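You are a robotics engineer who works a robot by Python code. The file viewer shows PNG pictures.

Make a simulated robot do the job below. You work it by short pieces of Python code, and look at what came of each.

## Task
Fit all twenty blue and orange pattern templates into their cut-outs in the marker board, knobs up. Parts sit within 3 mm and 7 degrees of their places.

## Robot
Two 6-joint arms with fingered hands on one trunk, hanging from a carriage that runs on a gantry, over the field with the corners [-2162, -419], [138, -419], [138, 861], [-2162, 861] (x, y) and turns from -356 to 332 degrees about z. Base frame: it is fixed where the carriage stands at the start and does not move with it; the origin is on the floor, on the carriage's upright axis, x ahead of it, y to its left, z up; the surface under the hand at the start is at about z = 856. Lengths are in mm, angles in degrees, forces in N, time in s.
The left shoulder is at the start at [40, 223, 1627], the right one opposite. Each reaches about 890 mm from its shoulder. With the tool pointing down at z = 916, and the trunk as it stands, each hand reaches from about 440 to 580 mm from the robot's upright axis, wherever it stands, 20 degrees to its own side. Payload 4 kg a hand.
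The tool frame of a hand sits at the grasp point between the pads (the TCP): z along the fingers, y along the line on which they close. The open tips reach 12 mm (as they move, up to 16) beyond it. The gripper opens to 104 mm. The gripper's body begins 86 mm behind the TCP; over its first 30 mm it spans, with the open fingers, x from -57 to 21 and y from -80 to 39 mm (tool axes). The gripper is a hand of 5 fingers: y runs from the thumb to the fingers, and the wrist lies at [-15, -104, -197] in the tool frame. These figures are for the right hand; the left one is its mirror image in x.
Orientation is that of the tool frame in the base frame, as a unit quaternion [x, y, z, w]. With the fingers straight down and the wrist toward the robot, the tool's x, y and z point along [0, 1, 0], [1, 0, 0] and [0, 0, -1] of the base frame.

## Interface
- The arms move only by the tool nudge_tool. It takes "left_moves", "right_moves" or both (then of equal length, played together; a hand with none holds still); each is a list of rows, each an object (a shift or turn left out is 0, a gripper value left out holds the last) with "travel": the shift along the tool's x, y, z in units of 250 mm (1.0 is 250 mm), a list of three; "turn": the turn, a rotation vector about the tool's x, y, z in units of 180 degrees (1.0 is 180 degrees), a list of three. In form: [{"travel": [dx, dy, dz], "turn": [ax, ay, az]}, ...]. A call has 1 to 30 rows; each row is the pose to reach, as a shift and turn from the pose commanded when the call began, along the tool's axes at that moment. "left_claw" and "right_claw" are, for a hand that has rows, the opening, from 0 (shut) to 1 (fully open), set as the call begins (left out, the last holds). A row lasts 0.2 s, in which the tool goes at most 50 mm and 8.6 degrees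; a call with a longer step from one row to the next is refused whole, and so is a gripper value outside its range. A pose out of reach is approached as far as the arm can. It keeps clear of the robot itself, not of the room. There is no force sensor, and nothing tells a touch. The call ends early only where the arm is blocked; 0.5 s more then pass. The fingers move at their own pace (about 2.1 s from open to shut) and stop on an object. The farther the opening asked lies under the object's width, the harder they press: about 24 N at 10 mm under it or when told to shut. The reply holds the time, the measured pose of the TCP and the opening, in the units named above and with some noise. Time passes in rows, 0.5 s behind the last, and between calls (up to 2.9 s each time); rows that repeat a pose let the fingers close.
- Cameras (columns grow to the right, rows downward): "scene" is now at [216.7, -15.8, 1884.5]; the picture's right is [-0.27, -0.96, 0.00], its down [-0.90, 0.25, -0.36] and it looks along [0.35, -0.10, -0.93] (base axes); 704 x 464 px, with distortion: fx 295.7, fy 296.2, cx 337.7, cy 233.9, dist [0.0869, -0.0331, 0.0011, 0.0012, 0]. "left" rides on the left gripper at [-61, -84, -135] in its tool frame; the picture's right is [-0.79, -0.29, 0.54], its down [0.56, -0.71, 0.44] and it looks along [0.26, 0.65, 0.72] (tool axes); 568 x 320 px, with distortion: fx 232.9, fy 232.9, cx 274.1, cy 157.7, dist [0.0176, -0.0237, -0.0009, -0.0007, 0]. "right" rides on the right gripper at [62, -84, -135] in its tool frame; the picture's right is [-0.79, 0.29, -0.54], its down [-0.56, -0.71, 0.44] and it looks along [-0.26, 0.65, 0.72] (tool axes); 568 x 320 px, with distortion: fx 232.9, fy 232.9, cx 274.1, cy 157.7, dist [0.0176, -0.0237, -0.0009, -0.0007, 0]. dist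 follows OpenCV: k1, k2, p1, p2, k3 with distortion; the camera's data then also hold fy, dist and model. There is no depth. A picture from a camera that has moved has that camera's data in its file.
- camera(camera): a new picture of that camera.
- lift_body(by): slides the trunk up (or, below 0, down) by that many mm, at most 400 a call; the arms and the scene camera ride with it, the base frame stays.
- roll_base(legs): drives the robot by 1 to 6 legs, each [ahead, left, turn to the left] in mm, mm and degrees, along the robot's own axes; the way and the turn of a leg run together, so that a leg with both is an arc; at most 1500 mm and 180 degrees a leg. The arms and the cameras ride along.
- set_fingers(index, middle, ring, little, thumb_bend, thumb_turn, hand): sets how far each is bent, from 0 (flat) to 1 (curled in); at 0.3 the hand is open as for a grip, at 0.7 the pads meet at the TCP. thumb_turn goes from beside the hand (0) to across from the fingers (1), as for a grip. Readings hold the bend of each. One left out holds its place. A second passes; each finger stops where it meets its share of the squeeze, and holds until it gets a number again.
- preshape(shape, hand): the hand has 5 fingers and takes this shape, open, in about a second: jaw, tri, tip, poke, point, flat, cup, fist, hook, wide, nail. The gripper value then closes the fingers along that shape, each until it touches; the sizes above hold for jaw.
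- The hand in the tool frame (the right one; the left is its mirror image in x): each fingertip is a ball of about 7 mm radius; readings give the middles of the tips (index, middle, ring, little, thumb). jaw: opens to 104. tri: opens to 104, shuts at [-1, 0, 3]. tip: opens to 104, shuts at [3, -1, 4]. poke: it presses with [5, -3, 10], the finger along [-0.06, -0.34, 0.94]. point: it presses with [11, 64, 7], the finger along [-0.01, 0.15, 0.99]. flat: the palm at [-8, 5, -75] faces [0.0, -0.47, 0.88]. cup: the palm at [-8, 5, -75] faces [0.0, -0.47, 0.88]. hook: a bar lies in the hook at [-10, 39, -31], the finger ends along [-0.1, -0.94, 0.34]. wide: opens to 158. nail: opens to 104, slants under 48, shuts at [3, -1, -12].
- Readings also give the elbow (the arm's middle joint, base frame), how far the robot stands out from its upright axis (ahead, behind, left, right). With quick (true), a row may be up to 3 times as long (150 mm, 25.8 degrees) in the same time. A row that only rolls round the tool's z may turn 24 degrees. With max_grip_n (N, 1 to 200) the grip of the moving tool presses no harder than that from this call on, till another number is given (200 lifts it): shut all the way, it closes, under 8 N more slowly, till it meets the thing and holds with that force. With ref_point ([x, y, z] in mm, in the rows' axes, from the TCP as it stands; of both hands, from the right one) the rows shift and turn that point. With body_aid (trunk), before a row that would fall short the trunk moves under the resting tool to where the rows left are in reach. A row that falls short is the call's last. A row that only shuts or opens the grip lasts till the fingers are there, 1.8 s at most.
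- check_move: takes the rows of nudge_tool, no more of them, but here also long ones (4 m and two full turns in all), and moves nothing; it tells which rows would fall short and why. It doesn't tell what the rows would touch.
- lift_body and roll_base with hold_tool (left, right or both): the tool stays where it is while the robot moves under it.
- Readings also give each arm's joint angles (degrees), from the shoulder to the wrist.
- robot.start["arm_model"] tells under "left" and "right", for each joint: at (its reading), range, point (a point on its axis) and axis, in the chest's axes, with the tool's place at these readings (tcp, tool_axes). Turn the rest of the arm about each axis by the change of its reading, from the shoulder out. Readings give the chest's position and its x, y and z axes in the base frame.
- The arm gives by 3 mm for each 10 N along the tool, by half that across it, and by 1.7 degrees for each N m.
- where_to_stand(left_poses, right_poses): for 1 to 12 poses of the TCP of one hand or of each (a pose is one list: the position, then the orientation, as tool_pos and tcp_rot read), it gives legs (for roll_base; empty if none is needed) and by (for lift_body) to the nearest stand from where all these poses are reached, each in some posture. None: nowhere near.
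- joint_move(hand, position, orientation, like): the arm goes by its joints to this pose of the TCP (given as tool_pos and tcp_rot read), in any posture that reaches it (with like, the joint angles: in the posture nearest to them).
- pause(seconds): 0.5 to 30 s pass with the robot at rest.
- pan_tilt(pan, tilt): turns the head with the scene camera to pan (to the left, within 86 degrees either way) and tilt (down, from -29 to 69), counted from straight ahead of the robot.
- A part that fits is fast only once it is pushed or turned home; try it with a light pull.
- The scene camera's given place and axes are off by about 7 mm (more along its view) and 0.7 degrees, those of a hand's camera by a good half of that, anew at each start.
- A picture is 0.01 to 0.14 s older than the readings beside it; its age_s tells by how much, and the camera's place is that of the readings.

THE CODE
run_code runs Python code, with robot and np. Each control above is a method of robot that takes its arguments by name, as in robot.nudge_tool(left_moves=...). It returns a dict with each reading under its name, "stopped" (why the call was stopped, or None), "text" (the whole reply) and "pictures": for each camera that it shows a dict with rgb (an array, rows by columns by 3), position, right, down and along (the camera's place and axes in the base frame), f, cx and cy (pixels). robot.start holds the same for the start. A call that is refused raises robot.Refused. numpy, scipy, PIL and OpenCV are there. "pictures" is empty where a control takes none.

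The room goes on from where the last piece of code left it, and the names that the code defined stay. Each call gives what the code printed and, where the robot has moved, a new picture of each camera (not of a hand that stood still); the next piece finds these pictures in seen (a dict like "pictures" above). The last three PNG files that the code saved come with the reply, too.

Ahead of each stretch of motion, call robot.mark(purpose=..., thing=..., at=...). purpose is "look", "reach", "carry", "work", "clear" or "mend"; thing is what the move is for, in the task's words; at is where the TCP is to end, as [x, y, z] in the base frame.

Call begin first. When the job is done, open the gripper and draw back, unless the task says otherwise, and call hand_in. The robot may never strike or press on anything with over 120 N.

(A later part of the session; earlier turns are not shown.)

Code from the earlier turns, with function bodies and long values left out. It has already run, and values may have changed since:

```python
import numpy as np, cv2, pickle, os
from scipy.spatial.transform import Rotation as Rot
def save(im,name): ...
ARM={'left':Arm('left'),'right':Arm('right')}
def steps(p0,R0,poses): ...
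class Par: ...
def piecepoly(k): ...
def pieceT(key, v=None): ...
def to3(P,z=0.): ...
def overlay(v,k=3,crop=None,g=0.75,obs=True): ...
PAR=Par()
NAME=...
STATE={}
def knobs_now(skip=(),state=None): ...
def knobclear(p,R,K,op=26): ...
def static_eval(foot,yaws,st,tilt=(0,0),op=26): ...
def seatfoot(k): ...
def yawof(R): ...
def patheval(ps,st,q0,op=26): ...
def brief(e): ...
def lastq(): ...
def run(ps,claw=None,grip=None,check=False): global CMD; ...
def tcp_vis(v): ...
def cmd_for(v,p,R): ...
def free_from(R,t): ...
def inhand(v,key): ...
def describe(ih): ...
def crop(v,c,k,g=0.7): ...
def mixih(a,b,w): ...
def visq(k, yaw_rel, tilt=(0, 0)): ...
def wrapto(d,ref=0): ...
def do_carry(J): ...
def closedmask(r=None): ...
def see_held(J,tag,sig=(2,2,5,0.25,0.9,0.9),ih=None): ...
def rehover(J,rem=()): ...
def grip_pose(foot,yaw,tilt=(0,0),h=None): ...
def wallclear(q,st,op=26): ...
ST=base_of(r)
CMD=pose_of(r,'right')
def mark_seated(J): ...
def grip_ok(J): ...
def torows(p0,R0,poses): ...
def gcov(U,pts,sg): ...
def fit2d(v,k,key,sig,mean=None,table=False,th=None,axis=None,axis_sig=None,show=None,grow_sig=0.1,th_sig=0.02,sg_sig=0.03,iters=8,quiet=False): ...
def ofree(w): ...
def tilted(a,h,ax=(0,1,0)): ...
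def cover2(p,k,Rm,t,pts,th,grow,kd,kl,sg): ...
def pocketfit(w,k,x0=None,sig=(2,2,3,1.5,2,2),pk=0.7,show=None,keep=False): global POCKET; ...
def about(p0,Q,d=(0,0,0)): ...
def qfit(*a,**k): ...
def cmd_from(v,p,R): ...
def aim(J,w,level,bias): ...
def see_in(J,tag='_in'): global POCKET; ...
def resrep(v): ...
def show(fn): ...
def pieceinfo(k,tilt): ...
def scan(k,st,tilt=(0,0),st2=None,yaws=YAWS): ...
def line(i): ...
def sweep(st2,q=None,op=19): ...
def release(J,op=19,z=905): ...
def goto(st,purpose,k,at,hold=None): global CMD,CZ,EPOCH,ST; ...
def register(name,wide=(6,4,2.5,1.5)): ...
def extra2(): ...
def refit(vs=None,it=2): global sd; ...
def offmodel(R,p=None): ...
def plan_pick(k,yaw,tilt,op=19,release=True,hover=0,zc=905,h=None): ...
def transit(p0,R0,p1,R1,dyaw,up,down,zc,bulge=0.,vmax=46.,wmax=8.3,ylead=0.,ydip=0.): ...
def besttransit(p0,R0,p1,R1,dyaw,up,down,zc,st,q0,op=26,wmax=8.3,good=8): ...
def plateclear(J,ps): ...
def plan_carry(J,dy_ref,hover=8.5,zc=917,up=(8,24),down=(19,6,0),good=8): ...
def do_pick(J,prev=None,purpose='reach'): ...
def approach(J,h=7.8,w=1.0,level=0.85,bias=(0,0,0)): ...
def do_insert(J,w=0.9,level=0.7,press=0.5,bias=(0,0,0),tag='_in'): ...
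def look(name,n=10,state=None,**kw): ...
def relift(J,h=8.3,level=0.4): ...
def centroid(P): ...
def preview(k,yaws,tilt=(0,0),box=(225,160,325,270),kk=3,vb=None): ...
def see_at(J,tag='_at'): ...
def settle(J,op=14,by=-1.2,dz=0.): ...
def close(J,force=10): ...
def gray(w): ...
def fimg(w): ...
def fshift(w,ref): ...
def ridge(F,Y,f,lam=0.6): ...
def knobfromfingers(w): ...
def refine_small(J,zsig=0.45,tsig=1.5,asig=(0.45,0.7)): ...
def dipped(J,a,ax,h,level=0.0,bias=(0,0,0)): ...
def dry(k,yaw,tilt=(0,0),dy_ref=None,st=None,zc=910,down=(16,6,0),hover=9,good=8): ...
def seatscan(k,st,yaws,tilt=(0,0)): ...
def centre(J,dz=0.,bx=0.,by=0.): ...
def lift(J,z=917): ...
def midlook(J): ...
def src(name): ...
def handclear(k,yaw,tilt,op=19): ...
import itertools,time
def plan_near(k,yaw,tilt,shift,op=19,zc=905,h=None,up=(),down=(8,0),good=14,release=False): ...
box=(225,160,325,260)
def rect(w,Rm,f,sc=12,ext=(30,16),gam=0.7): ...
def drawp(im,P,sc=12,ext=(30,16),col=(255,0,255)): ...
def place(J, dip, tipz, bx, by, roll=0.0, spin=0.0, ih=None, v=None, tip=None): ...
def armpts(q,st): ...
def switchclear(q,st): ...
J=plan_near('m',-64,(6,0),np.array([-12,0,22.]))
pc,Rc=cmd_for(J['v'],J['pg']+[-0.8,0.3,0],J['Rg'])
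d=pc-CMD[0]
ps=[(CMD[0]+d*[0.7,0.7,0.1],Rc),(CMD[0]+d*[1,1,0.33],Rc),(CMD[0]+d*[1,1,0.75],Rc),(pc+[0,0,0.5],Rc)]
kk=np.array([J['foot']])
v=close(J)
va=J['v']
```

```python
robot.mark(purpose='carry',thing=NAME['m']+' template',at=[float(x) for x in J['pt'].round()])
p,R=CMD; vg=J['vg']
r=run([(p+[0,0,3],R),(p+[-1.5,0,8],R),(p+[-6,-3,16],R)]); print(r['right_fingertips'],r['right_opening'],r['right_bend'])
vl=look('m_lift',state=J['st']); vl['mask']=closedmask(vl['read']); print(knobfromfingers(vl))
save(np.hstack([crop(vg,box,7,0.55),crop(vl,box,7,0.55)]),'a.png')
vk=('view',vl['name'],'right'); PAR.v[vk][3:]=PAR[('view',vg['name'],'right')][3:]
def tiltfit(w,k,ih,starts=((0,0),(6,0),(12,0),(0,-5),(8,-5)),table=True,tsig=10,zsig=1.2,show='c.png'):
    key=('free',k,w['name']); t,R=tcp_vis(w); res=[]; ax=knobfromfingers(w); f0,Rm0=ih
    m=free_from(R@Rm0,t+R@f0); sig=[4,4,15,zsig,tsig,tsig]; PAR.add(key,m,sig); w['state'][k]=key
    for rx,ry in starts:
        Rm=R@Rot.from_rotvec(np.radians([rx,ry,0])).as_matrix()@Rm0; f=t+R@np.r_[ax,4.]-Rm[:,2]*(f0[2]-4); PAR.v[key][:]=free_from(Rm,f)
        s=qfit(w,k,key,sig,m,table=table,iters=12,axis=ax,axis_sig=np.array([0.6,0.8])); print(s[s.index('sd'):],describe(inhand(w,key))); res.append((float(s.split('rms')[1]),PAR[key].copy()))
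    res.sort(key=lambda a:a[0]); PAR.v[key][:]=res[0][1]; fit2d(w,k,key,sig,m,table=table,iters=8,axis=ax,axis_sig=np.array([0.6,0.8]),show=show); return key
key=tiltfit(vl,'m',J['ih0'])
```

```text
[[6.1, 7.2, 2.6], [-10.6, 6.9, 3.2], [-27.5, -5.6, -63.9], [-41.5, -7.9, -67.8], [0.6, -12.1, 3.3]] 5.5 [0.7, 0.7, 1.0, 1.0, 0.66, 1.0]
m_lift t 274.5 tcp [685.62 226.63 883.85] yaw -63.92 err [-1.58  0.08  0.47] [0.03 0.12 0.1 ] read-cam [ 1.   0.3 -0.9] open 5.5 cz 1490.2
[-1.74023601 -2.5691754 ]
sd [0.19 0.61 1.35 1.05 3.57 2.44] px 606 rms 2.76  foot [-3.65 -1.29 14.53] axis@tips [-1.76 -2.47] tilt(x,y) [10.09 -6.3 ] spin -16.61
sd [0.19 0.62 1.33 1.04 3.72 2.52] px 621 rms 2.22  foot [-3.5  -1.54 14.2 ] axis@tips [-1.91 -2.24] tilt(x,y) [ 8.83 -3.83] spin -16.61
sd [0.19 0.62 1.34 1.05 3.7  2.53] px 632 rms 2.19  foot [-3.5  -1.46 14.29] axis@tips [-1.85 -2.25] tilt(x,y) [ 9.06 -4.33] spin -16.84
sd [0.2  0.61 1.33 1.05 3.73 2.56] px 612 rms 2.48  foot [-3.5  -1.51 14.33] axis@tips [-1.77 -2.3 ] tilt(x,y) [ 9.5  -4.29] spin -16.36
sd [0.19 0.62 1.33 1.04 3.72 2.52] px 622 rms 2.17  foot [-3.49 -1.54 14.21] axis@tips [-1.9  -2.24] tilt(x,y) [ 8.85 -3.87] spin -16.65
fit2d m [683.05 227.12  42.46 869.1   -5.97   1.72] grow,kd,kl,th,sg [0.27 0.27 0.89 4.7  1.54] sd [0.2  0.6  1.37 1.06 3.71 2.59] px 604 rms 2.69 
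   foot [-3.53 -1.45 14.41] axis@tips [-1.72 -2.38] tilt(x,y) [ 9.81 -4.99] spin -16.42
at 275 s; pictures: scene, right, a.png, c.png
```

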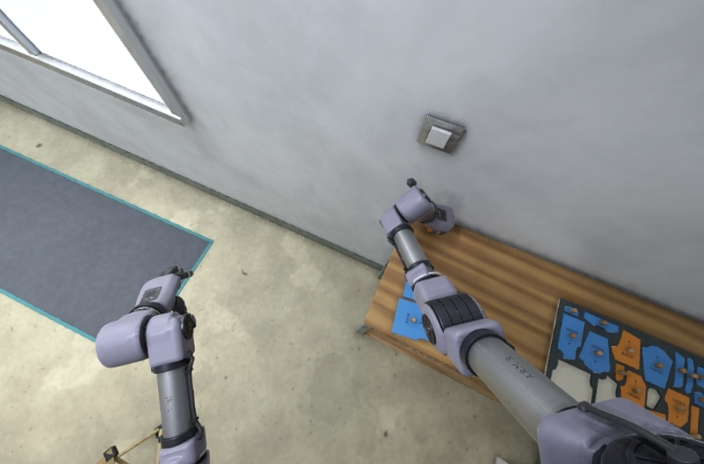

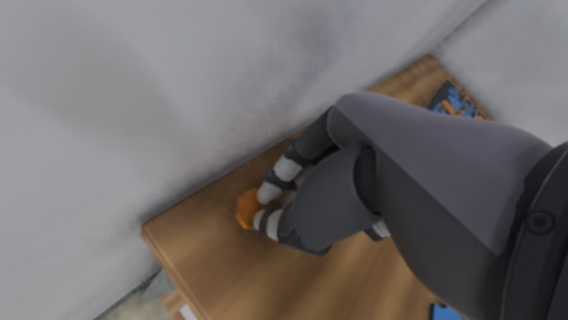

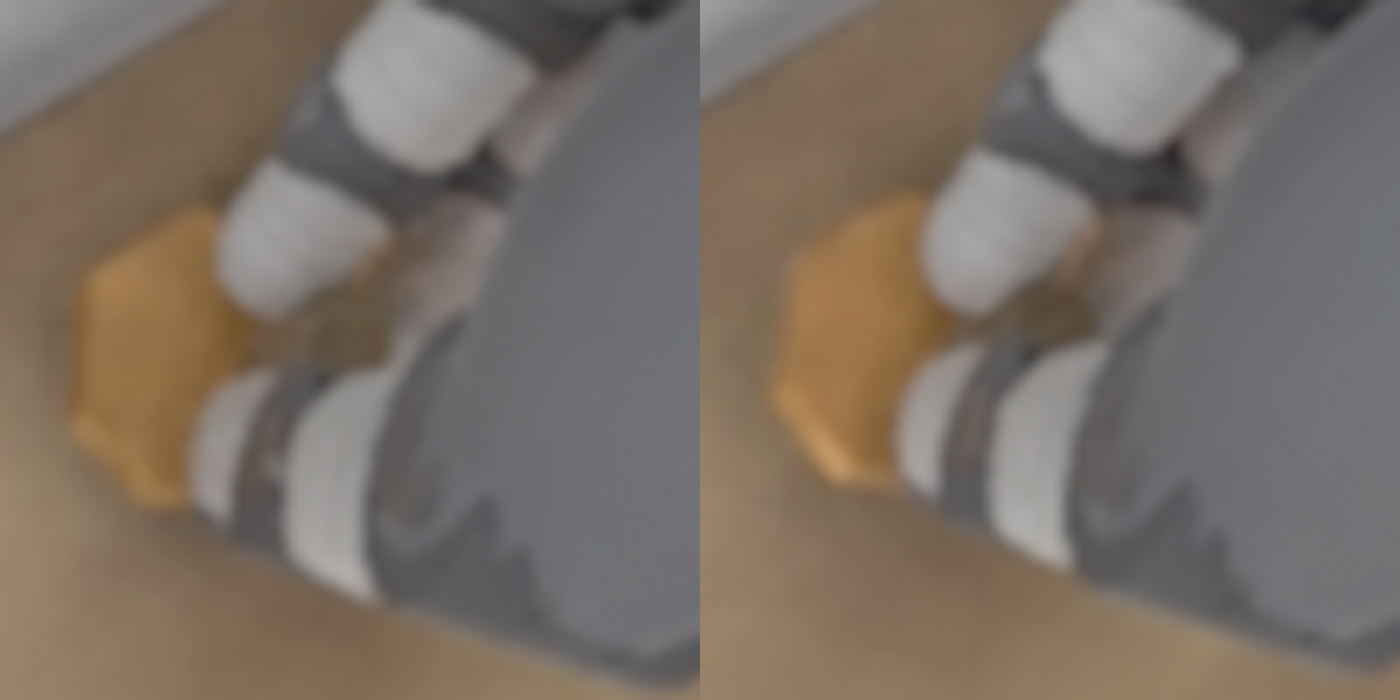

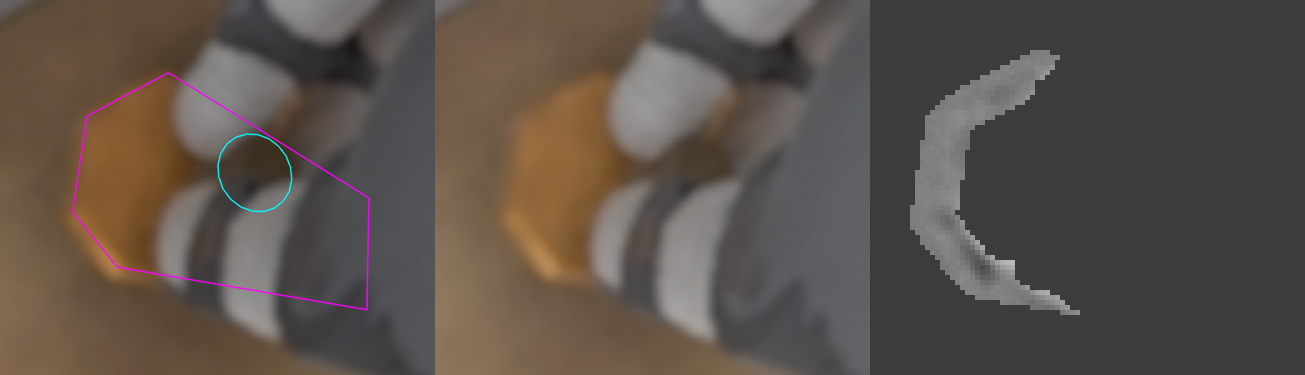

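```python
key=tiltfit(vl,'m',J['ih0'],starts=((0,0),),tsig=2.5,zsig=0.7,show=None)
J['vg']=vl; J['ih0']=inhand(vl,key)
plan_carry(J,-44,hover=10,zc=912,up=(),good=8)
print([ (p.round(0).tolist(),round(yawof(R))) for p,R in J['ps']]); print(wallclear(J['e']['Q'],ST,11).round(0)); print(switchclear(J['e']['Q'],ST).round(0)); print(offmodel(J['ps'][-1][1],J['ps'][-1][0]))
```

```text
sd [0.19 0.43 1.25 0.64 2.01 1.72] px 604 rms 2.98  foot [-3.44 -1.68 14.23] axis@tips [-2.21 -1.97] tilt(x,y) [ 6.83 -1.63] spin -16.60
fit2d m [683.04 227.57  42.47 869.27  -1.05   0.41] grow,kd,kl,th,sg [0.26 0.29 0.91 4.7  1.54] sd [0.2  0.42 1.22 0.64 2.03 1.77] px 610 rms 2.59 
   foot [-3.33 -1.86 14.26] axis@tips [-2.16 -2.07] tilt(x,y) [ 6.49 -1.15] spin -16.49
m dyaw -42.5 to yaw -106 {'score': 8.5, 'm': 8.5, 'w': 12.2, 'dq': 7.8, 'n': 20, 'b': (50, 0)} knobs at seat 15.2 plate 15.6
[([687.0, 216.0, 905.0], -65), ([685.0, 185.0, 912.0], -66), ([681.0, 141.0, 912.0], -69), ([676.0, 96.0, 912.0], -72), ([669.0, 52.0, 912.0], -75), ([661.0, 8.0, 912.0], -77), ([651.0, -35.0, 912.0], -80), ([640.0, -77.0, 912.0], -83), ([627.0, -119.0, 912.0], -85), ([613.0, -161.0, 912.0], -88), ([597.0, -202.0, 912.0], -91), ([580.0, -242.0, 912.0], -93), ([561.0, -282.0, 912.0], -96), ([540.0, -322.0, 912.0], -99), ([518.0, -361.0, 912.0], -101), ([495.0, -399.0, 912.0], -104), ([478.0, -425.0, 909.0], -106), ([472.0, -434.0, 901.0], -106), ([472.0, -434.0, 888.0], -106), ([472.0, -434.0, 882.0], -106)]
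[ 14.  13.  12.  13.  15.  19.  25.  32.  41.  51.  63.  77.  92. 109. 127. 147. 162. 167. 167. 167.]
[ 49.  46.  56.  80. 112. 147. 183. 220. 258. 297. 337. 378. 419. 459. 498. 536. 560. 562. 554. 550.]
[-0.83138636 -4.13222114  2.94484669]
at 275 s; pictures: none, as the robot has not moved
```

```python
p1,R1=J['ps'][-1]; p1=p1+[0,-1.5,1.5]; dy=wrapto(yawof(R1)-yawof(CMD[1]))
for b in (0,15,25):
  for yd in (0,6,12):
    ps=transit(*CMD,p1,R1,dy,[],[17,6,0],912,b,ydip=yd); e=patheval(ps,ST,lastq(),11)
    if e['score']>-90: print(b,yd,brief(e),wallclear(e['Q'],ST,11).round(0)[:6],e['Q'].min(0).round(0),e['Q'].max(0).round(0))
```

```text
0 0 {'score': 6.2, 'm': 6.2, 'w': 16.9, 'dq': 8.4, 'n': 20} [17. 23. 32. 41. 51. 60.] [-58.   4.  54. -34. -90. 112.] [ 20.  57.  92.  38. -46. 158.]
0 6 {'score': 5.7, 'm': 5.7, 'w': 16.7, 'dq': 8.6, 'n': 20} [17. 25. 37. 47. 58. 68.] [-58.   4.  54. -34. -87. 111.] [ 20.  57.  93.  38. -46. 157.]
0 12 {'score': 4.9, 'm': 4.9, 'w': 16.5, 'dq': 8.8, 'n': 20} [17. 26. 39. 53. 65. 77.] [-59.   4.  54. -34. -85. 109.] [ 20.  57.  94.  38. -46. 157.]
15 0 {'score': 6.9, 'm': 6.9, 'w': 16.1, 'dq': 8.2, 'n': 20} [16. 20. 26. 33. 40. 48.] [-57.   4.  53. -34. -89. 112.] [ 20.  57.  90.  38. -46. 156.]
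15 6 {'score': 6.4, 'm': 6.4, 'w': 15.9, 'dq': 8.4, 'n': 20} [16. 22. 31. 39. 47. 56.] [-58.   4.  54. -34. -87. 111.] [ 20.  57.  91.  38. -46. 156.]
15 12 {'score': 6.0, 'm': 6.0, 'w': 15.7, 'dq': 8.6, 'n': 20} [16. 23. 33. 45. 55. 65.] [-58.   4.  54. -34. -84. 109.] [ 20.  57.  92.  38. -46. 155.]
25 0 {'score': 7.3, 'm': 7.3, 'w': 15.6, 'dq': 8.1, 'n': 20} [16. 18. 22. 27. 33. 40.] [-57.   4.  53. -34. -89. 112.] [ 20.  57.  88.  38. -46. 155.]
25 6 {'score': 6.9, 'm': 6.9, 'w': 15.4, 'dq': 8.3, 'n': 20} [15. 20. 26. 33. 40. 48.] [-57.   4.  53. -34. -86. 111.] [ 20.  57.  89.  38. -46. 155.]
25 12 {'score': 6.5, 'm': 6.5, 'w': 15.2, 'dq': 8.5, 'n': 20} [15. 21. 29. 39. 48. 56.] [-58.   4.  54. -34. -83. 109.] [ 20.  57.  90.  38. -46. 154.]
at 275 s; pictures: none, as the robot has not moved
```

```python
ps=transit(*CMD,p1,R1,dy,[],[17,6,0],912,10); e=patheval(ps,ST,lastq(),11); wc=wallclear(e['Q'],ST,11); print(wc.round(),min(plateclear(J,ps))); assert wc[5:].min()>40 and min(plateclear(J,ps))>8
J['ps']=ps; J['e']=e
v=do_carry(J); rehover(J); refine_small(J,zsig=0.6,tsig=2.2)
save(overlay(v,3,(100,60,400,320)),'a.png')
```

```text
[ 16.  21.  28.  36.  44.  52.  60.  69.  79.  88.  99. 109. 120. 131. 143. 155. 164. 167. 167. 167.] 15.4
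tips [[6.7, 6.1, 3.1], [-10.1, 5.7, 3.4], [-0.4, -11.5, 2.5]]
m_hov t 279.1 tcp [ 468.98 -436.19  882.1 ] yaw -106.52 err [-3.21 -0.78 -1.32] [ 0.   -0.07 -0.03] read-cam [ 1.2 -0.   1.6] open 6.2 cz 1490.2
located (485, 0.25)
fit2d m [ 466.98 -434.41    1.89  868.39   -0.96    0.5 ] grow,kd,kl,th,sg [0.39 0.22 0.98 4.7  1.55] sd [0.2  0.25 0.95 0.25 0.85 0.86] px 623 rms 1.44 
   foot [-3.1  -1.34 14.2 ] axis@tips [-2.03 -1.56] tilt(x,y) [ 5.97 -1.21] spin -18.57
   was foot [-3.33 -1.86 14.26] axis@tips [-2.16 -2.07] tilt(x,y) [ 6.49 -1.15] spin -16.49
   off seat: xy [-3.12  1.24] spin 1.89 height 8.01 tilt [-1.   0.5] | vis-cmd [-4.03 -0.79 -0.59]
   off seat: xy [-3.12  1.23] spin 1.89 height 8.00 tilt [-1.   0.5] mad 0.20 zs-zb [1.66771167]
fit2d m [ 467.21 -434.17    2.08  868.76   -1.54   -0.91] grow,kd,kl,th,sg [0.36 0.23 0.96 4.7  1.55] sd [0.26 0.32 1.02 0.53 1.63 1.62] px 624 rms 1.40 
   foot [-2.91 -1.66 13.85] axis@tips [-2.14 -1.9 ] tilt(x,y) [ 4.45 -1.37] spin -18.74
   fingers say [-2.12 -2.26] | off seat: xy [-2.88  1.49] spin 2.08 height 8.38 tilt [-1.5 -0.9]
at 279 s; pictures: scene, right, b.png, a.png
```

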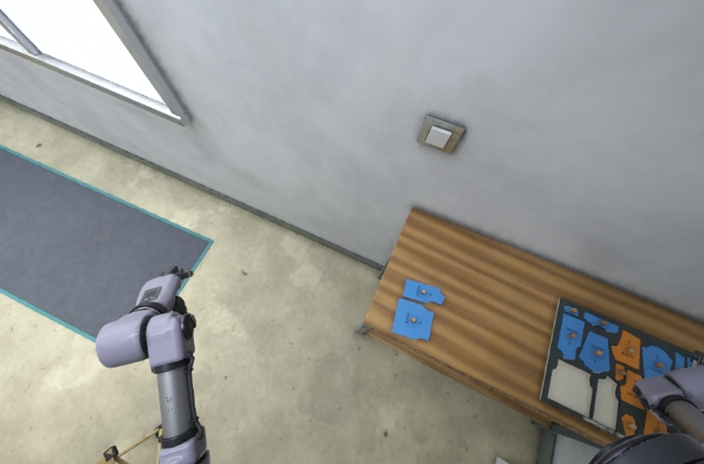

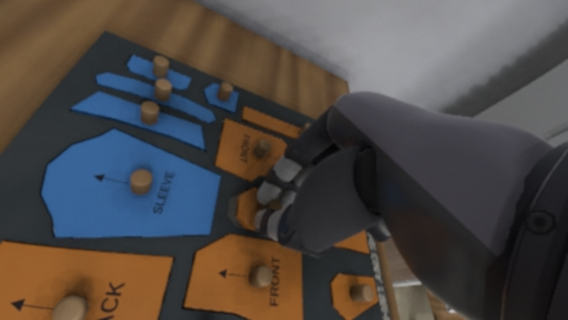

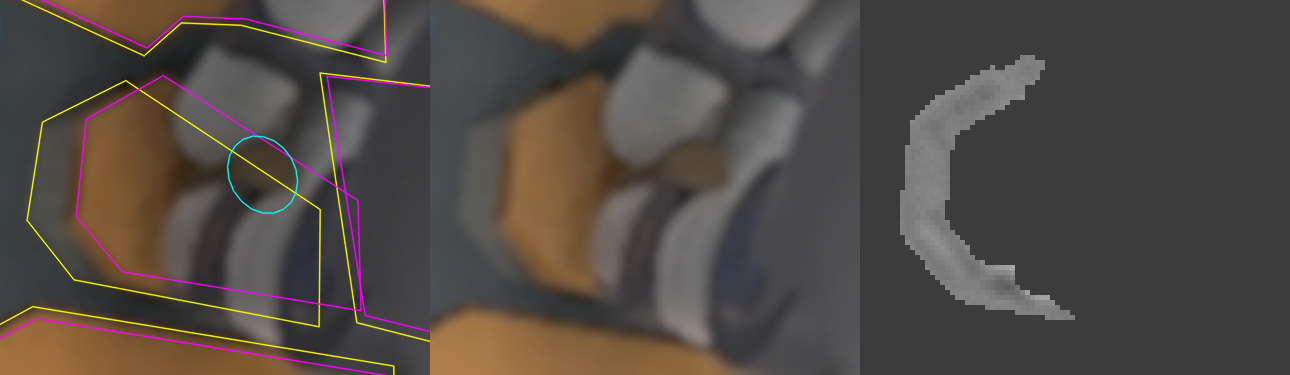

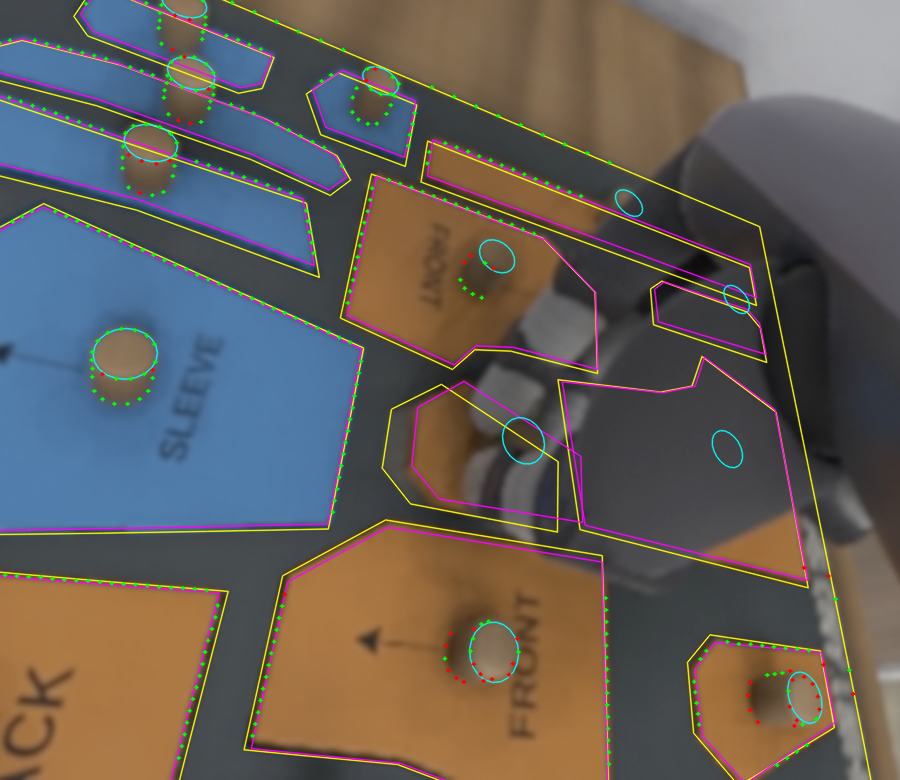

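```python
tipm=np.array([22.6,-1.7]); J['ih']=mixih(J['ih0'],J['ih'],0.8); ih_prev=J['ih']; print(describe(ih_prev))
floor=PAR['zs'][0]-4.7-PAR['zb'][0]
seq=[(-2,4.2,-1.0,0.),(-5,2.2,-0.8,0.),(-5,0.8,-0.7,0.)]
ps=[place(J,*a,tip=tipm)[0] for a in seq]; print([(p-CMD[0]).round(1).tolist() for p,R in ps],steps(*CMD,ps).round(1).tolist(),brief(patheval(ps,ST,lastq(),11)))
J['pt']=place(J,0,floor,0,0,tip=tipm)[1]
r=run(ps); print(r['right_fingertips'])
def look_dip(J,tag,zsig=0.6,tsig=1.8):
    k=J['k']; ihp=J['ih']; v=see_held(J,tag,ih=ihp); rehover(J)
    t,R=tcp_vis(v); key=J['key']; mm=free_from(R@ihp[1],t+R@ihp[0]); print('predicted',mm.round(2))
    PAR.v[key][:]=mm; fit2d(v,k,key,[3,3,8,zsig,tsig,tsig],mm,axis=knobfromfingers(v),axis_sig=np.array([0.5,0.7]),iters=10,show='b.png'); J['ih']=inhand(v,key)
    Rm,f=pieceT(key); W=(to3(piecepoly(k))-[0,0,4.7])@Rm.T+f; print('   bottom corners off',((W[:,:2]-(piecepoly(k)+seatfoot(k)[:2])).round(1)).tolist(),'z',(W[:,2]-PAR['zb'][0]).round(1),'fingers',knobfromfingers(v).round(1)); return v
v=look_dip(J,'_dip')
```

```text
foot [-2.99 -1.7  13.93] axis@tips [-2.15 -1.93] tilt(x,y) [ 4.86 -1.33] spin -18.29
[[2.7, -1.9, -0.4], [3.9, -1.9, -1.3], [4.0, -1.9, -2.7]] [[3.3, 3.3], [1.6, 3.0], [1.4, 0.0]] {'score': 18.2, 'm': 18.2, 'w': 147.8, 'dq': 7.0, 'n': 3}
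[[6.7, 6.1, 3.1], [-10.1, 5.7, 3.4], [-26.2, -5.3, -64.7], [-43.2, -7.0, -70.6], [-0.4, -11.5, 2.5]]
m_dip t 280.2 tcp [ 472.06 -436.7   880.03] yaw -108.47 err [-4.15  0.63 -0.67] [-0.11 -0.02 -0.29] read-cam [ 2.6 -1.   1.6] open 6.1 cz 1490.2
located (479, 0.22)
fit2d m [ 470.23 -435.26   -1.31  866.04    0.39    6.01] grow,kd,kl,th,sg [0.35 0.24 0.92 4.7  1.55] sd [0.23 0.28 1.1  0.25 0.86 0.87] px 615 rms 1.06 
   foot [-2.96 -1.7  14.21] axis@tips [-1.89 -1.93] tilt(x,y) [ 6.   -1.28] spin -17.14
   was foot [-3.33 -1.86 14.26] axis@tips [-2.16 -2.07] tilt(x,y) [ 6.49 -1.15] spin -16.49
   off seat: xy [0.14 0.39] spin -1.31 height 5.65 tilt [0.4 6. ] | vis-cmd [-3.74 -0.4  -0.45]
   off seat: xy [0.15 0.38] spin -1.31 height 5.65 tilt [0.4 6. ] mad 0.21 zs-zb [1.66373304]
predicted [ 470.2  -435.25   -0.15  866.31   -0.02    4.94]
fit2d m [ 470.65 -434.9    -0.93  866.57   -0.54    4.  ] grow,kd,kl,th,sg [0.32 0.25 0.89 4.7  1.55] sd [0.31 0.32 1.16 0.54 1.49 1.5 ] px 628 rms 0.97 
   foot [-2.68 -2.17 13.67] axis@tips [-2.04 -2.43] tilt(x,y) [ 3.8  -1.53] spin -17.48
   bottom corners off [[0.2, 1.1], [-0.1, 0.5], [0.0, 0.3], [0.3, 0.3], [0.4, 0.5], [0.5, 1.1]] z [5.  2.6 1.7 1.5 2.  4.8] fingers [-2.  -2.6]
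at 280 s; pictures: scene, right, b.png
```

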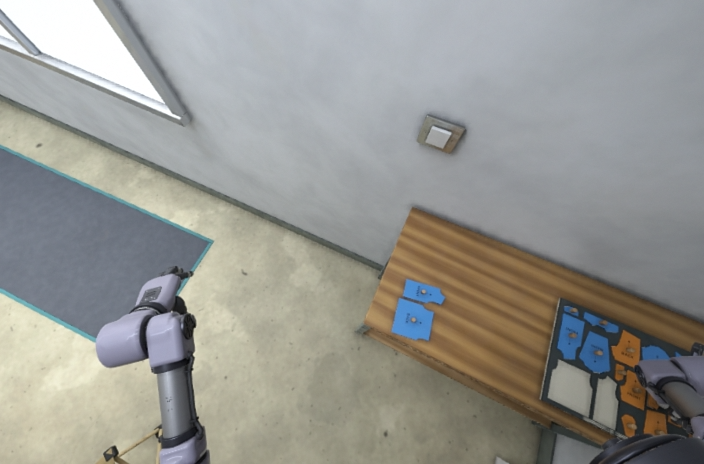

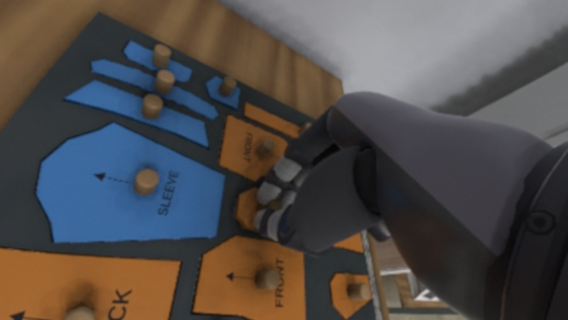

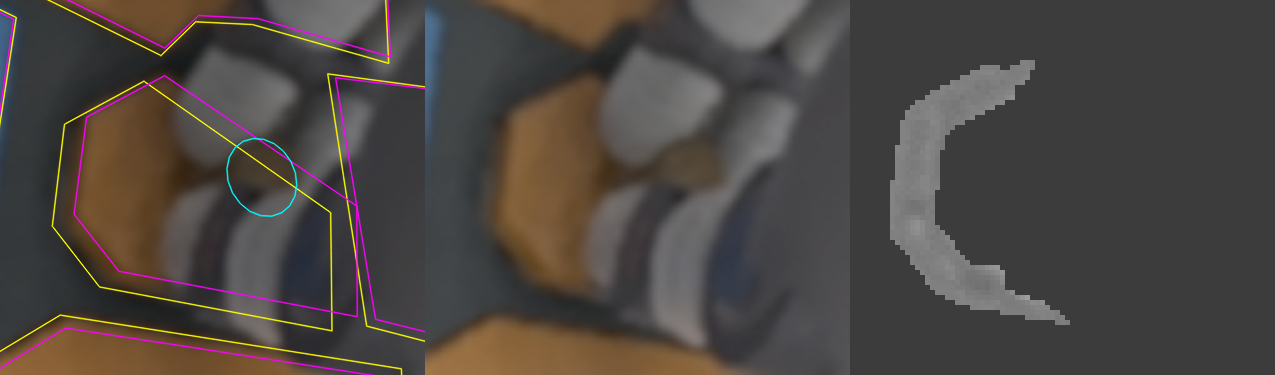

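```python
J['ih']=mixih(ih_prev,J['ih'],0.65); print(describe(J['ih']))
seq=[(-4.5,0.2,-0.4,0.),(-4.5,-1.4,-0.3,0.),(-2.5,-2.3,0.0,0.),(0,floor-0.3,0.0,0.)]
ps=[place(J,*a,tip=tipm)[0] for a in seq]; print([(p-CMD[0]).round(1).tolist() for p,R in ps],steps(*CMD,ps).round(1).tolist())
J['pt']=place(J,0,floor,0,0,tip=tipm)[1]
r=run(ps); print(r['right_fingertips'])
v=see_in(J,'_in')
save(overlay(v,3,(100,60,400,320)),'a.png')
```

```text
foot [-2.79 -2.01 13.76] axis@tips [-2.08 -2.26] tilt(x,y) [ 4.17 -1.46] spin -17.76
[[-0.3, -0.7, -1.1], [-0.2, -0.7, -2.7], [-0.6, -0.7, -4.3], [-1.4, -0.7, -6.3]] [[1.4, 0.8], [1.6, 0.0], [1.7, 2.0], [2.1, 2.5]]
[[6.7, 6.1, 3.1], [-10.1, 5.7, 3.4], [-26.2, -5.3, -64.7], [-43.2, -7.0, -70.6], [-0.4, -11.5, 2.5]]
m_in t 281.3 tcp [ 471.16 -438.4   875.04] yaw -107.73 err [-3.63 -0.37  0.63] [-0.07  0.32 -0.25] read-cam [ 1.8  1.  -0.2] open 6.1 cz 1490.2
(502, 0.2) hand over target [-0.77 -0.3   0.67]
m_in m xy [-0.59 -0.42] spin 0.48 top 2.57 tilt [ 0.3 -0.7] corners 2.3..2.9 gap 0.37 sd [0.2 0.3 1.1 0.4 1.4 1.2] grow 0.28 rms 0.85 
   foot [-2.48 -1.98 13.55] axis@tips [-1.94 -2.12] tilt(x,y) [ 3.24 -0.81] spin -18.37
at 281 s; pictures: scene, right, b.png, a.png
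```

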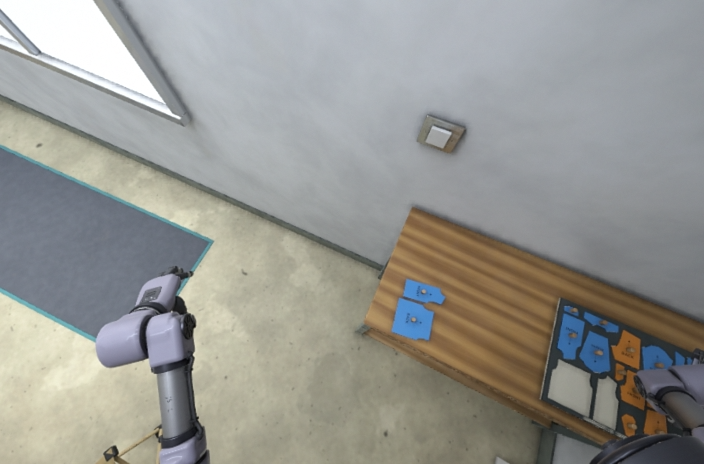

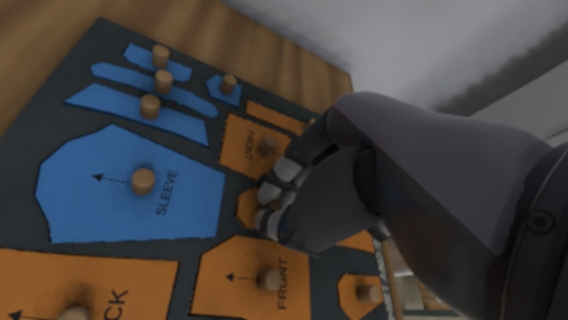

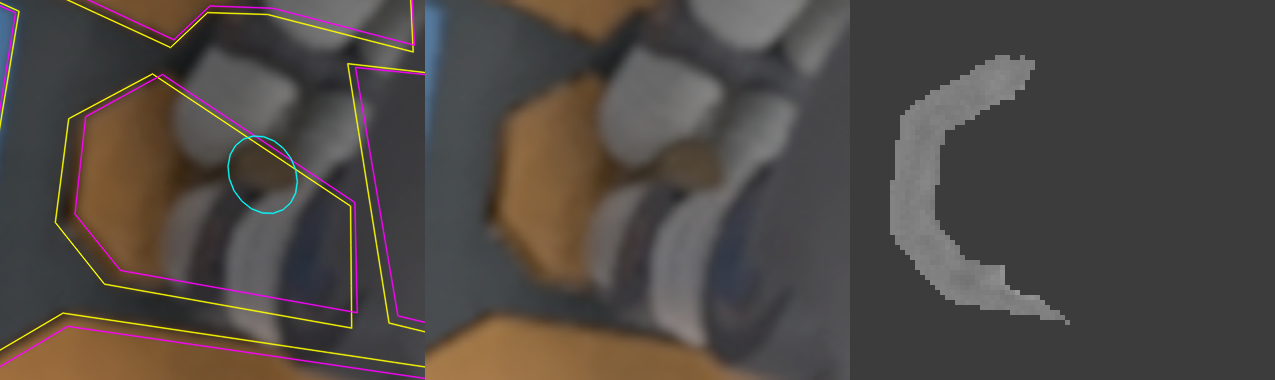

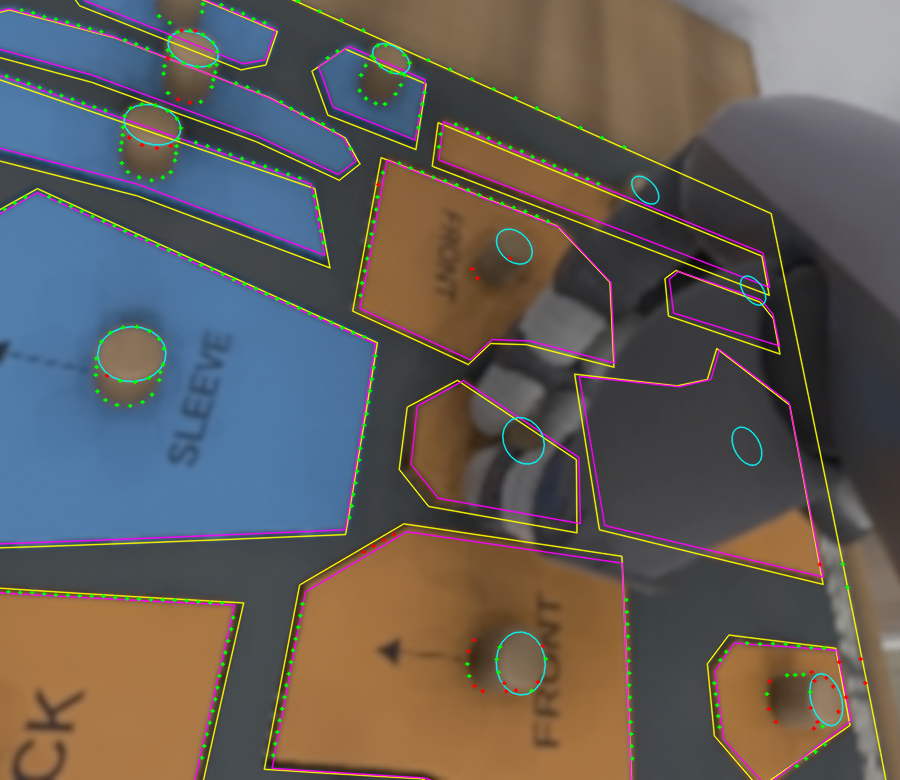

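```python
mark_seated(J)
ys=np.arange(-180,181,10.)
for k in 'qp':
    b,t=scan(k,ST,yaws=ys); print('here',k,[(int(y),int(s),int(d)) for y,s,d in zip(ys,b,t) if s>0])
t0=time.time(); res={}
for x,y,h in itertools.product(range(-200,81,40),range(120,401,40),(15,25,35,45,55)):
    st=(x,y,h); o=[]
    for k in 'qp':
        b,t=scan(k,st,yaws=ys); i=np.argmax(b); o+= [b[i],ys[i],t[i]]
    res[st]=o
print(time.time()-t0)
for st,r in sorted(res.items(),key=lambda a:-min(a[1][0],a[1][3]))[:25]: print(st,np.round(r).astype(int).tolist())
for k in 'qp': print(k,[(y,visq(k,y)[0],round(float(knobclear(*grip_pose(seatfoot(k),y),knobs_now((k,)),19)))) for y in range(-90,100,15)])
```

```text
here q []
here p []
16.155167818069458
(-40, 360, 25) [9, -140, 81, 7, -120, 82]
(-80, 240, 35) [9, -130, 81, 7, -110, 82]
(-120, 240, 35) [6, -90, 81, 11, -110, 82]
(-80, 160, 45) [7, -120, 81, 6, -100, 82]
(-80, 320, 25) [5, -130, 81, 9, -120, 82]
(-40, 320, 25) [11, -130, 81, 5, -120, 82]
(-120, 280, 35) [3, -120, 81, 7, -120, 82]
(40, 400, 15) [4, -130, 81, 3, -130, 82]
(0, 400, 15) [3, -150, 81, 6, -130, 82]
(-80, 280, 25) [6, -120, 81, 2, -120, 82]
(-40, 240, 35) [7, -130, 81, 1, -110, 82]
(-80, 120, 45) [7, -120, 81, 1, -100, 82]
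(-80, 240, 25) [2, -110, 81, 1, -140, 82]
(-40, 360, 15) [7, -130, 81, 1, -130, 82]
(-80, 200, 35) [11, -120, 81, 0, -110, 82]
(-80, 280, 35) [10, -130, 81, 0, -110, 82]
(-40, 280, 35) [6, -130, 81, -1, -110, 82]
(80, 400, 15) [3, -130, 81, -1, -130, 82]
(-120, 200, 45) [6, -120, 81, -2, -100, 82]
(0, 360, 25) [-2, -120, 81, 2, -120, 82]
(0, 360, 15) [7, -140, 81, -3, -130, 82]
(-40, 280, 25) [9, -130, 81, -3, -120, 82]
(-80, 160, 35) [2, -110, 81, -6, -110, 82]
(-40, 200, 35) [10, -120, 81, -6, -110, 82]
(40, 360, 15) [2, -130, 81, -7, -130, 82]
q [(-90, 0.12, 20), (-75, 0.11, 25), (-60, 0.11, 29), (-45, 0.11, 31), (-30, 0.13, 34), (-15, 0.13, 37), (0, 0.14, 40), (15, 0.15, 39), (30, 0.2, 33), (45, 0.22, 28), (60, 0.22, 25), (75, 0.21, 25), (90, 0.15, 26)]
p [(-90, 0.11, 86), (-75, 0.11, 82), (-60, 0.11, 74), (-45, 0.11, 70), (-30, 0.11, 70), (-15, 0.11, 68), (0, 0.11, 69), (15, 0.11, 74), (30, 0.11, 74), (45, 0.12, 71), (60, 0.12, 71), (75, 0.11, 75), (90, 0.1, 79)]
at 281 s; pictures: none, as the robot has not moved
```

```python
ys=np.arange(-150,-79,4.); res={}; t0=time.time()
for x,y,h in itertools.product(range(-160,-19,20),range(160,381,20),(24,28,32,36,40,44)):
    st=(x,y,h); o=[]
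    for k in 'qp':
        b,t=scan(k,st,yaws=ys); i=np.argmax(b); o+= [b[i],ys[i],t[i]]
        if b[i]<5: o+=[-9,0,0]; break
    res[st]=o
print(time.time()-t0)
top=sorted(res.items(),key=lambda a:-min(a[1][0],a[1][3]))[:14]
for st,r in top: print(st,np.round(r).astype(int).tolist())
for st,r in top[:6]:
    print(st)
    for k,y in (('q',r[1]),('p',r[4])):
        m1,w1,q1=static_eval(pieceT(STATE[k])[1],[y],st); m2,w2,q2=static_eval(seatfoot(k),[y+81.5],st); print('    pick',m1.round(),w1.round(),q1.round(),'seat',m2.round(),w2.round(),q2.round())
        print('   ',end=''); dry(k,y,(0,0),81,st,zc=912)
```

```text
17.22402811050415
(-60, 340, 24) [11, -138, 81, 9, -118, 82]
(-100, 160, 44) [10, -118, 81, 9, -102, 82]
(-100, 240, 36) [9, -122, 81, 9, -110, 82]
(-100, 200, 40) [10, -122, 81, 9, -106, 82]
(-80, 300, 28) [11, -130, 81, 8, -114, 82]
(-80, 320, 28) [11, -134, 81, 8, -118, 82]
(-100, 220, 36) [8, -118, 81, 8, -110, 82]
(-80, 280, 32) [12, -130, 81, 8, -114, 82]
(-80, 340, 28) [8, -138, 81, 8, -118, 82]
(-80, 240, 36) [12, -126, 81, 8, -110, 82]
(-100, 180, 40) [7, -114, 81, 8, -110, 82]
(-80, 260, 32) [13, -126, 81, 7, -114, 82]
(-60, 300, 28) [12, -130, 81, 7, -118, 82]
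(-100, 260, 36) [10, -126, 81, 7, -114, 82]
(-60, 340, 24)
    pick [11.] [131.] [[ 32.   4.  32.  -9. -99. 160.]] seat [12.] [283.] [[-16.  46.  41.  18. -24.  78.]]
   q -138.0 -> -57 {'score': 4.5, 'm': 4.5, 'w': 119.3, 'dq': 11.8, 'n': 18, 'b': (50, 0)} knobs 28.9
    pick [9.] [228.] [[   8.   -2.   67.  -25. -105.  143.]] seat [12.] [278.] [[-31.  46.  61.   4. -20.  85.]]
   p -118.0 -> -36 {'score': 3.2, 'm': 3.2, 'w': 227.9, 'dq': 13.0, 'n': 17, 'b': (0, 0)} knobs 69.4
(-100, 160, 44)
    pick [10.] [140.] [[ 34.   6.  28.  -9. -97. 159.]] seat [10.] [169.] [[-54.  46.  67. -19. -23. 135.]]
   q -118.0 -> -37 {'score': 0.2, 'm': 0.2, 'w': 140.2, 'dq': 12.7, 'n': 18, 'b': (0, 0)} knobs 32.3
    pick [9.] [244.] [[  12.   -3.   62.  -22. -105.  147.]] seat [10.] [172.] [[-54.  45.  76. -30. -24. 130.]]
   p -102.0 -> -20 {'score': 0.9, 'm': 0.9, 'w': 155.8, 'dq': 12.6, 'n': 17, 'b': (0, 0)} knobs 69.2
(-100, 240, 36)
    pick [11.] [137.] [[ 33.   5.  29. -11. -96. 156.]] seat [8.] [233.] [[-40.  47.  56.  -3. -17. 111.]]
   q -122.0 -> -41 {'score': 6.2, 'm': 6.2, 'w': 137.4, 'dq': 10.8, 'n': 19, 'b': (25, 8)} knobs 32.0
    pick [9.] [235.] [[  11.   -1.   63.  -21. -105.  147.]] seat [11.] [239.] [[-45.  47.  69. -16. -21. 115.]]
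   p -110.0 -> -28 {'score': 2.1, 'm': 2.1, 'w': 216.6, 'dq': 13.4, 'n': 17, 'b': (0, 0)} knobs 70.1
(-100, 200, 40)
    pick [10.] [137.] [[ 34.   6.  28.  -9. -97. 159.]] seat [12.] [202.] [[-48.  47.  63. -10. -22. 125.]]
   q -122.0 -> -41 {'score': 5.8, 'm': 5.8, 'w': 113.3, 'dq': 11.7, 'n': 19, 'b': (80, 0)} knobs 32.0
    pick [9.] [239.] [[  11.   -2.   63.  -22. -105.  147.]] seat [11.] [204.] [[-50.  46.  73. -24. -22. 124.]]
   p -106.0 -> -24 {'score': 2.0, 'm': 2.0, 'w': 184.5, 'dq': 13.1, 'n': 17, 'b': (0, 0)} knobs 70.1
(-80, 300, 28)
    pick [11.] [133.] [[ 34.   4.  28. -12. -96. 157.]] seat [12.] [279.] [[-26.  47.  49.  13. -21.  86.]]
   q -130.0 -> -49 {'score': 6.2, 'm': 6.2, 'w': 133.2, 'dq': 10.2, 'n': 19, 'b': (25, 8)} knobs 30.1
    pick [8.] [231.] [[  10.   -3.   64.  -25. -104.  144.]] seat [12.] [277.] [[-35.  46.  65.  -3. -20.  94.]]
   p -114.0 -> -32 {'score': 3.6, 'm': 3.6, 'w': 231.2, 'dq': 13.3, 'n': 17, 'b': (0, 0)} knobs 69.6
(-80, 320, 28)
    pick [11.] [132.] [[ 33.   6.  29.  -9. -97. 159.]] seat [11.] [281.] [[-21.  47.  43.  18. -21.  82.]]
   q -134.0 -> -53 {'score': 5.3, 'm': 5.3, 'w': 131.8, 'dq': 10.0, 'n': 19, 'b': (25, 8)} knobs 29.4
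    pick [8.] [228.] [[   9.   -0.   66.  -21. -106.  146.]] seat [12.] [278.] [[-34.  47.  62.   0. -20.  94.]]
   p -118.0 -> -36 {'score': 1.8, 'm': 1.8, 'w': 227.9, 'dq': 13.2, 'n': 17, 'b': (0, 0)} knobs 69.4
at 281 s; pictures: none, as the robot has not moved
```

```python
def dry2(k,yaw,st,opts=((0,0),(25,8),(50,8),(-25,0),(0,-10),(0,12),(50,-8),(50,20),(80,10)),zc=905):
    Rm,f=pieceT(STATE[k]); dy=-PAR[STATE[k]][2]; p0,R0=grip_pose(f,yaw); p1,R1=grip_pose(seatfoot(k),yaw+dy)
    m,w,q=static_eval(f,[yaw],st)
    if m[0]<4: return (-9,None,None)
    best=(-99,None,None)
    for b,yd in opts:
        ps=transit(p0,R0,p1+[0,0,9],R1,dy,[8,22],[14,6,0],zc,b,ydip=yd); e=patheval(ps,st,q[0],11); s=min(e['score'],m[0])
        if s>best[0]+0.7: best=(s,(b,yd),e)
    return best
t0=time.time()
for st in [(-80,300,28),(-60,320,26),(-60,300,28),(-40,340,24),(-80,260,32),(-60,280,30),(-80,240,35)]:
    for k,yy in (('q',(-122,-130,-138)),('p',(-106,-114,-122,-130))):
        o=[(dry2(k,y,st),y) for y in yy]; (s,b,e),y=max(o,key=lambda a:a[0][0]); Q=e['Q']; S=[np.linalg.svd(ARM['right'].jac(q)[2],compute_uv=False)[-1] for q in Q]
        print(st,k,y,round(s,1),b,'dq',e['dq'],'Smin %.0f'%min(S),Q.min(0).round(),Q.max(0).round())
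print(time.time()-t0)
```

```text
(-80, 300, 28) q -130 7.7 (25, 8) dq 10.1 Smin 38 [ -35.    4.   33.  -16. -106.   89.] [ 32.  52.  78.  13. -23. 157.]
(-80, 300, 28) p -114 4.5 (0, 0) dq 13.1 Smin 35 [ -43.   -3.   66.  -26. -109.   96.] [  9.  51.  93.  -2. -20. 143.]
(-60, 320, 26) q -130 6.1 (50, 8) dq 10.1 Smin 34 [ -34.    3.   42.  -17. -108.   86.] [ 27.  52.  74.  15. -21. 155.]
(-60, 320, 26) p -114 4.9 (0, 0) dq 13.3 Smin 30 [ -43.   -4.   66.  -28. -109.   95.] [  6.  52.  94.  -3. -18. 141.]
(-60, 300, 28) q -122 6.3 (0, 0) dq 13.4 Smin 26 [ -42.    2.   46.  -18. -108.   92.] [ 24.  53.  86.   8. -14. 150.]
(-60, 300, 28) p -114 3.9 (0, 0) dq 13.3 Smin 32 [ -47.   -4.   68.  -28. -110.  104.] [  6.  52.  96.  -4. -19. 143.]
(-40, 340, 24) q -122 4.3 (0, 0) dq 13.1 Smin 22 [ -37.    1.   48.  -20. -107.   68.] [ 21.  52.  85.  24. -13. 146.]
(-40, 340, 24) p -114 5.4 (0, 0) dq 13.4 Smin 26 [ -44.   -4.   64.  -29. -108.   94.] [  3.  52.  95.  -3. -15. 139.]
(-80, 260, 32) q -122 7.2 (25, 8) dq 10.7 Smin 31 [ -46.    3.   39.  -18. -107.  106.] [ 29.  53.  84.   4. -18. 154.]
(-80, 260, 32) p -106 4.6 (0, 0) dq 13.5 Smin 23 [ -51.   -5.   68.  -30. -108.  107.] [  8.  52.  97.  -7. -16. 140.]
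(-60, 280, 30) q -122 5.3 (0, 0) dq 13.5 Smin 27 [ -47.    2.   46.  -18. -109.  105.] [ 24.  53.  88.   4. -15. 152.]
(-60, 280, 30) p -114 3.0 (0, 0) dq 13.2 Smin 34 [ -50.   -5.   70.  -27. -111.  111.] [  6.  52.  97.  -6. -21. 145.]
(-80, 240, 35) q -122 5.7 (25, 8) dq 10.8 Smin 32 [ -52.    4.   41.  -16. -108.  114.] [ 27.  53.  87.   4. -19. 155.]
(-80, 240, 35) p -106 4.6 (0, 0) dq 13.4 Smin 24 [ -55.   -4.   68.  -28. -109.  110.] [  8.  52.  98.  -8. -18. 142.]
34.1698784828186
at 281 s; pictures: none, as the robot has not moved
```

```python
st=np.array([-80,300,28.]); p=np.r_[CMD[0][:2],905.]; R=CMD[1]; q=lastq(); s0=np.array(ST,float)
for t in np.linspace(0,1,6):
    s=s0+(st-s0)*t; e=patheval([(p,R)],s,q,19); 
    if e['score']<-90: print(t,'out of reach'); break
    q=e['Q'][0]; print(round(t,1),brief(e),q.round())
print(sweep(st))
```

```text
0.0 {'score': 12.2, 'm': 12.2, 'w': 160.4, 'dq': 11.6, 'n': 1} [-52.  54.  61.  43. -46. 142.]
0.2 {'score': 18.3, 'm': 18.3, 'w': 160.4, 'dq': 13.4, 'n': 1} [-38.  54.  50.  43. -48. 130.]
0.4 {'score': 2.0, 'm': 2.0, 'w': 160.4, 'dq': 22.2, 'n': 1} [-16.  51.  30.  38. -48. 113.]
0.6000000000000001 out of reach
[(162, [472, -440, 876]), (204, [428, -441, 876]), (200, [383, -442, 876]), (163, [339, -441, 876]), (131, [293, -440, 876]), (99, [247, -438, 876]), (76, [201, -434, 876])]
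at 281 s; pictures: none, as the robot has not moved
```

```python
st=(-80,300,28)
release(J)
vrel=register('rel_m'); pocketfit(vrel,'m',pk=0.3,show='c.png')
sw=sweep(st); print(sw); assert min(a for a,b in sw)>45
save(overlay(vrel,2),'a.png')
```

```text
rel_m t 283.4 tcp [ 472.2  -437.85  902.96] yaw -107.86 err [-2.6   0.18 -2.04] [-0.07  0.26 -0.38] read-cam [ 1.6 -0.3  1.5] open 21.8 cz 1490.2
460 mad 0.21 corr [ 0.0022  0.0027 -0.0002  0.0382 -0.8879 -0.0868] sd [0.0004 0.0005 0.0003 0.1077 0.0967 0.0514] vis-cmd [-2.68 -0.89 -1.22] [-0.22  0.39 -0.38]
rel_m m xy [-0.05  0.13] spin 2.13 top 1.98 tilt [-0.1  0.3] corners 1.8..2.1 gap 0.46 sd [0.2 0.2 0.7 0.7 1.5 1.5] grow 0.32 rms 1.11 
[(160, [474, -440, 904]), (202, [430, -441, 904]), (202, [386, -441, 904]), (165, [341, -441, 904]), (132, [296, -440, 904]), (101, [250, -437, 904]), (77, [204, -434, 904])]
at 283 s; pictures: scene, right, c.png, a.png
```

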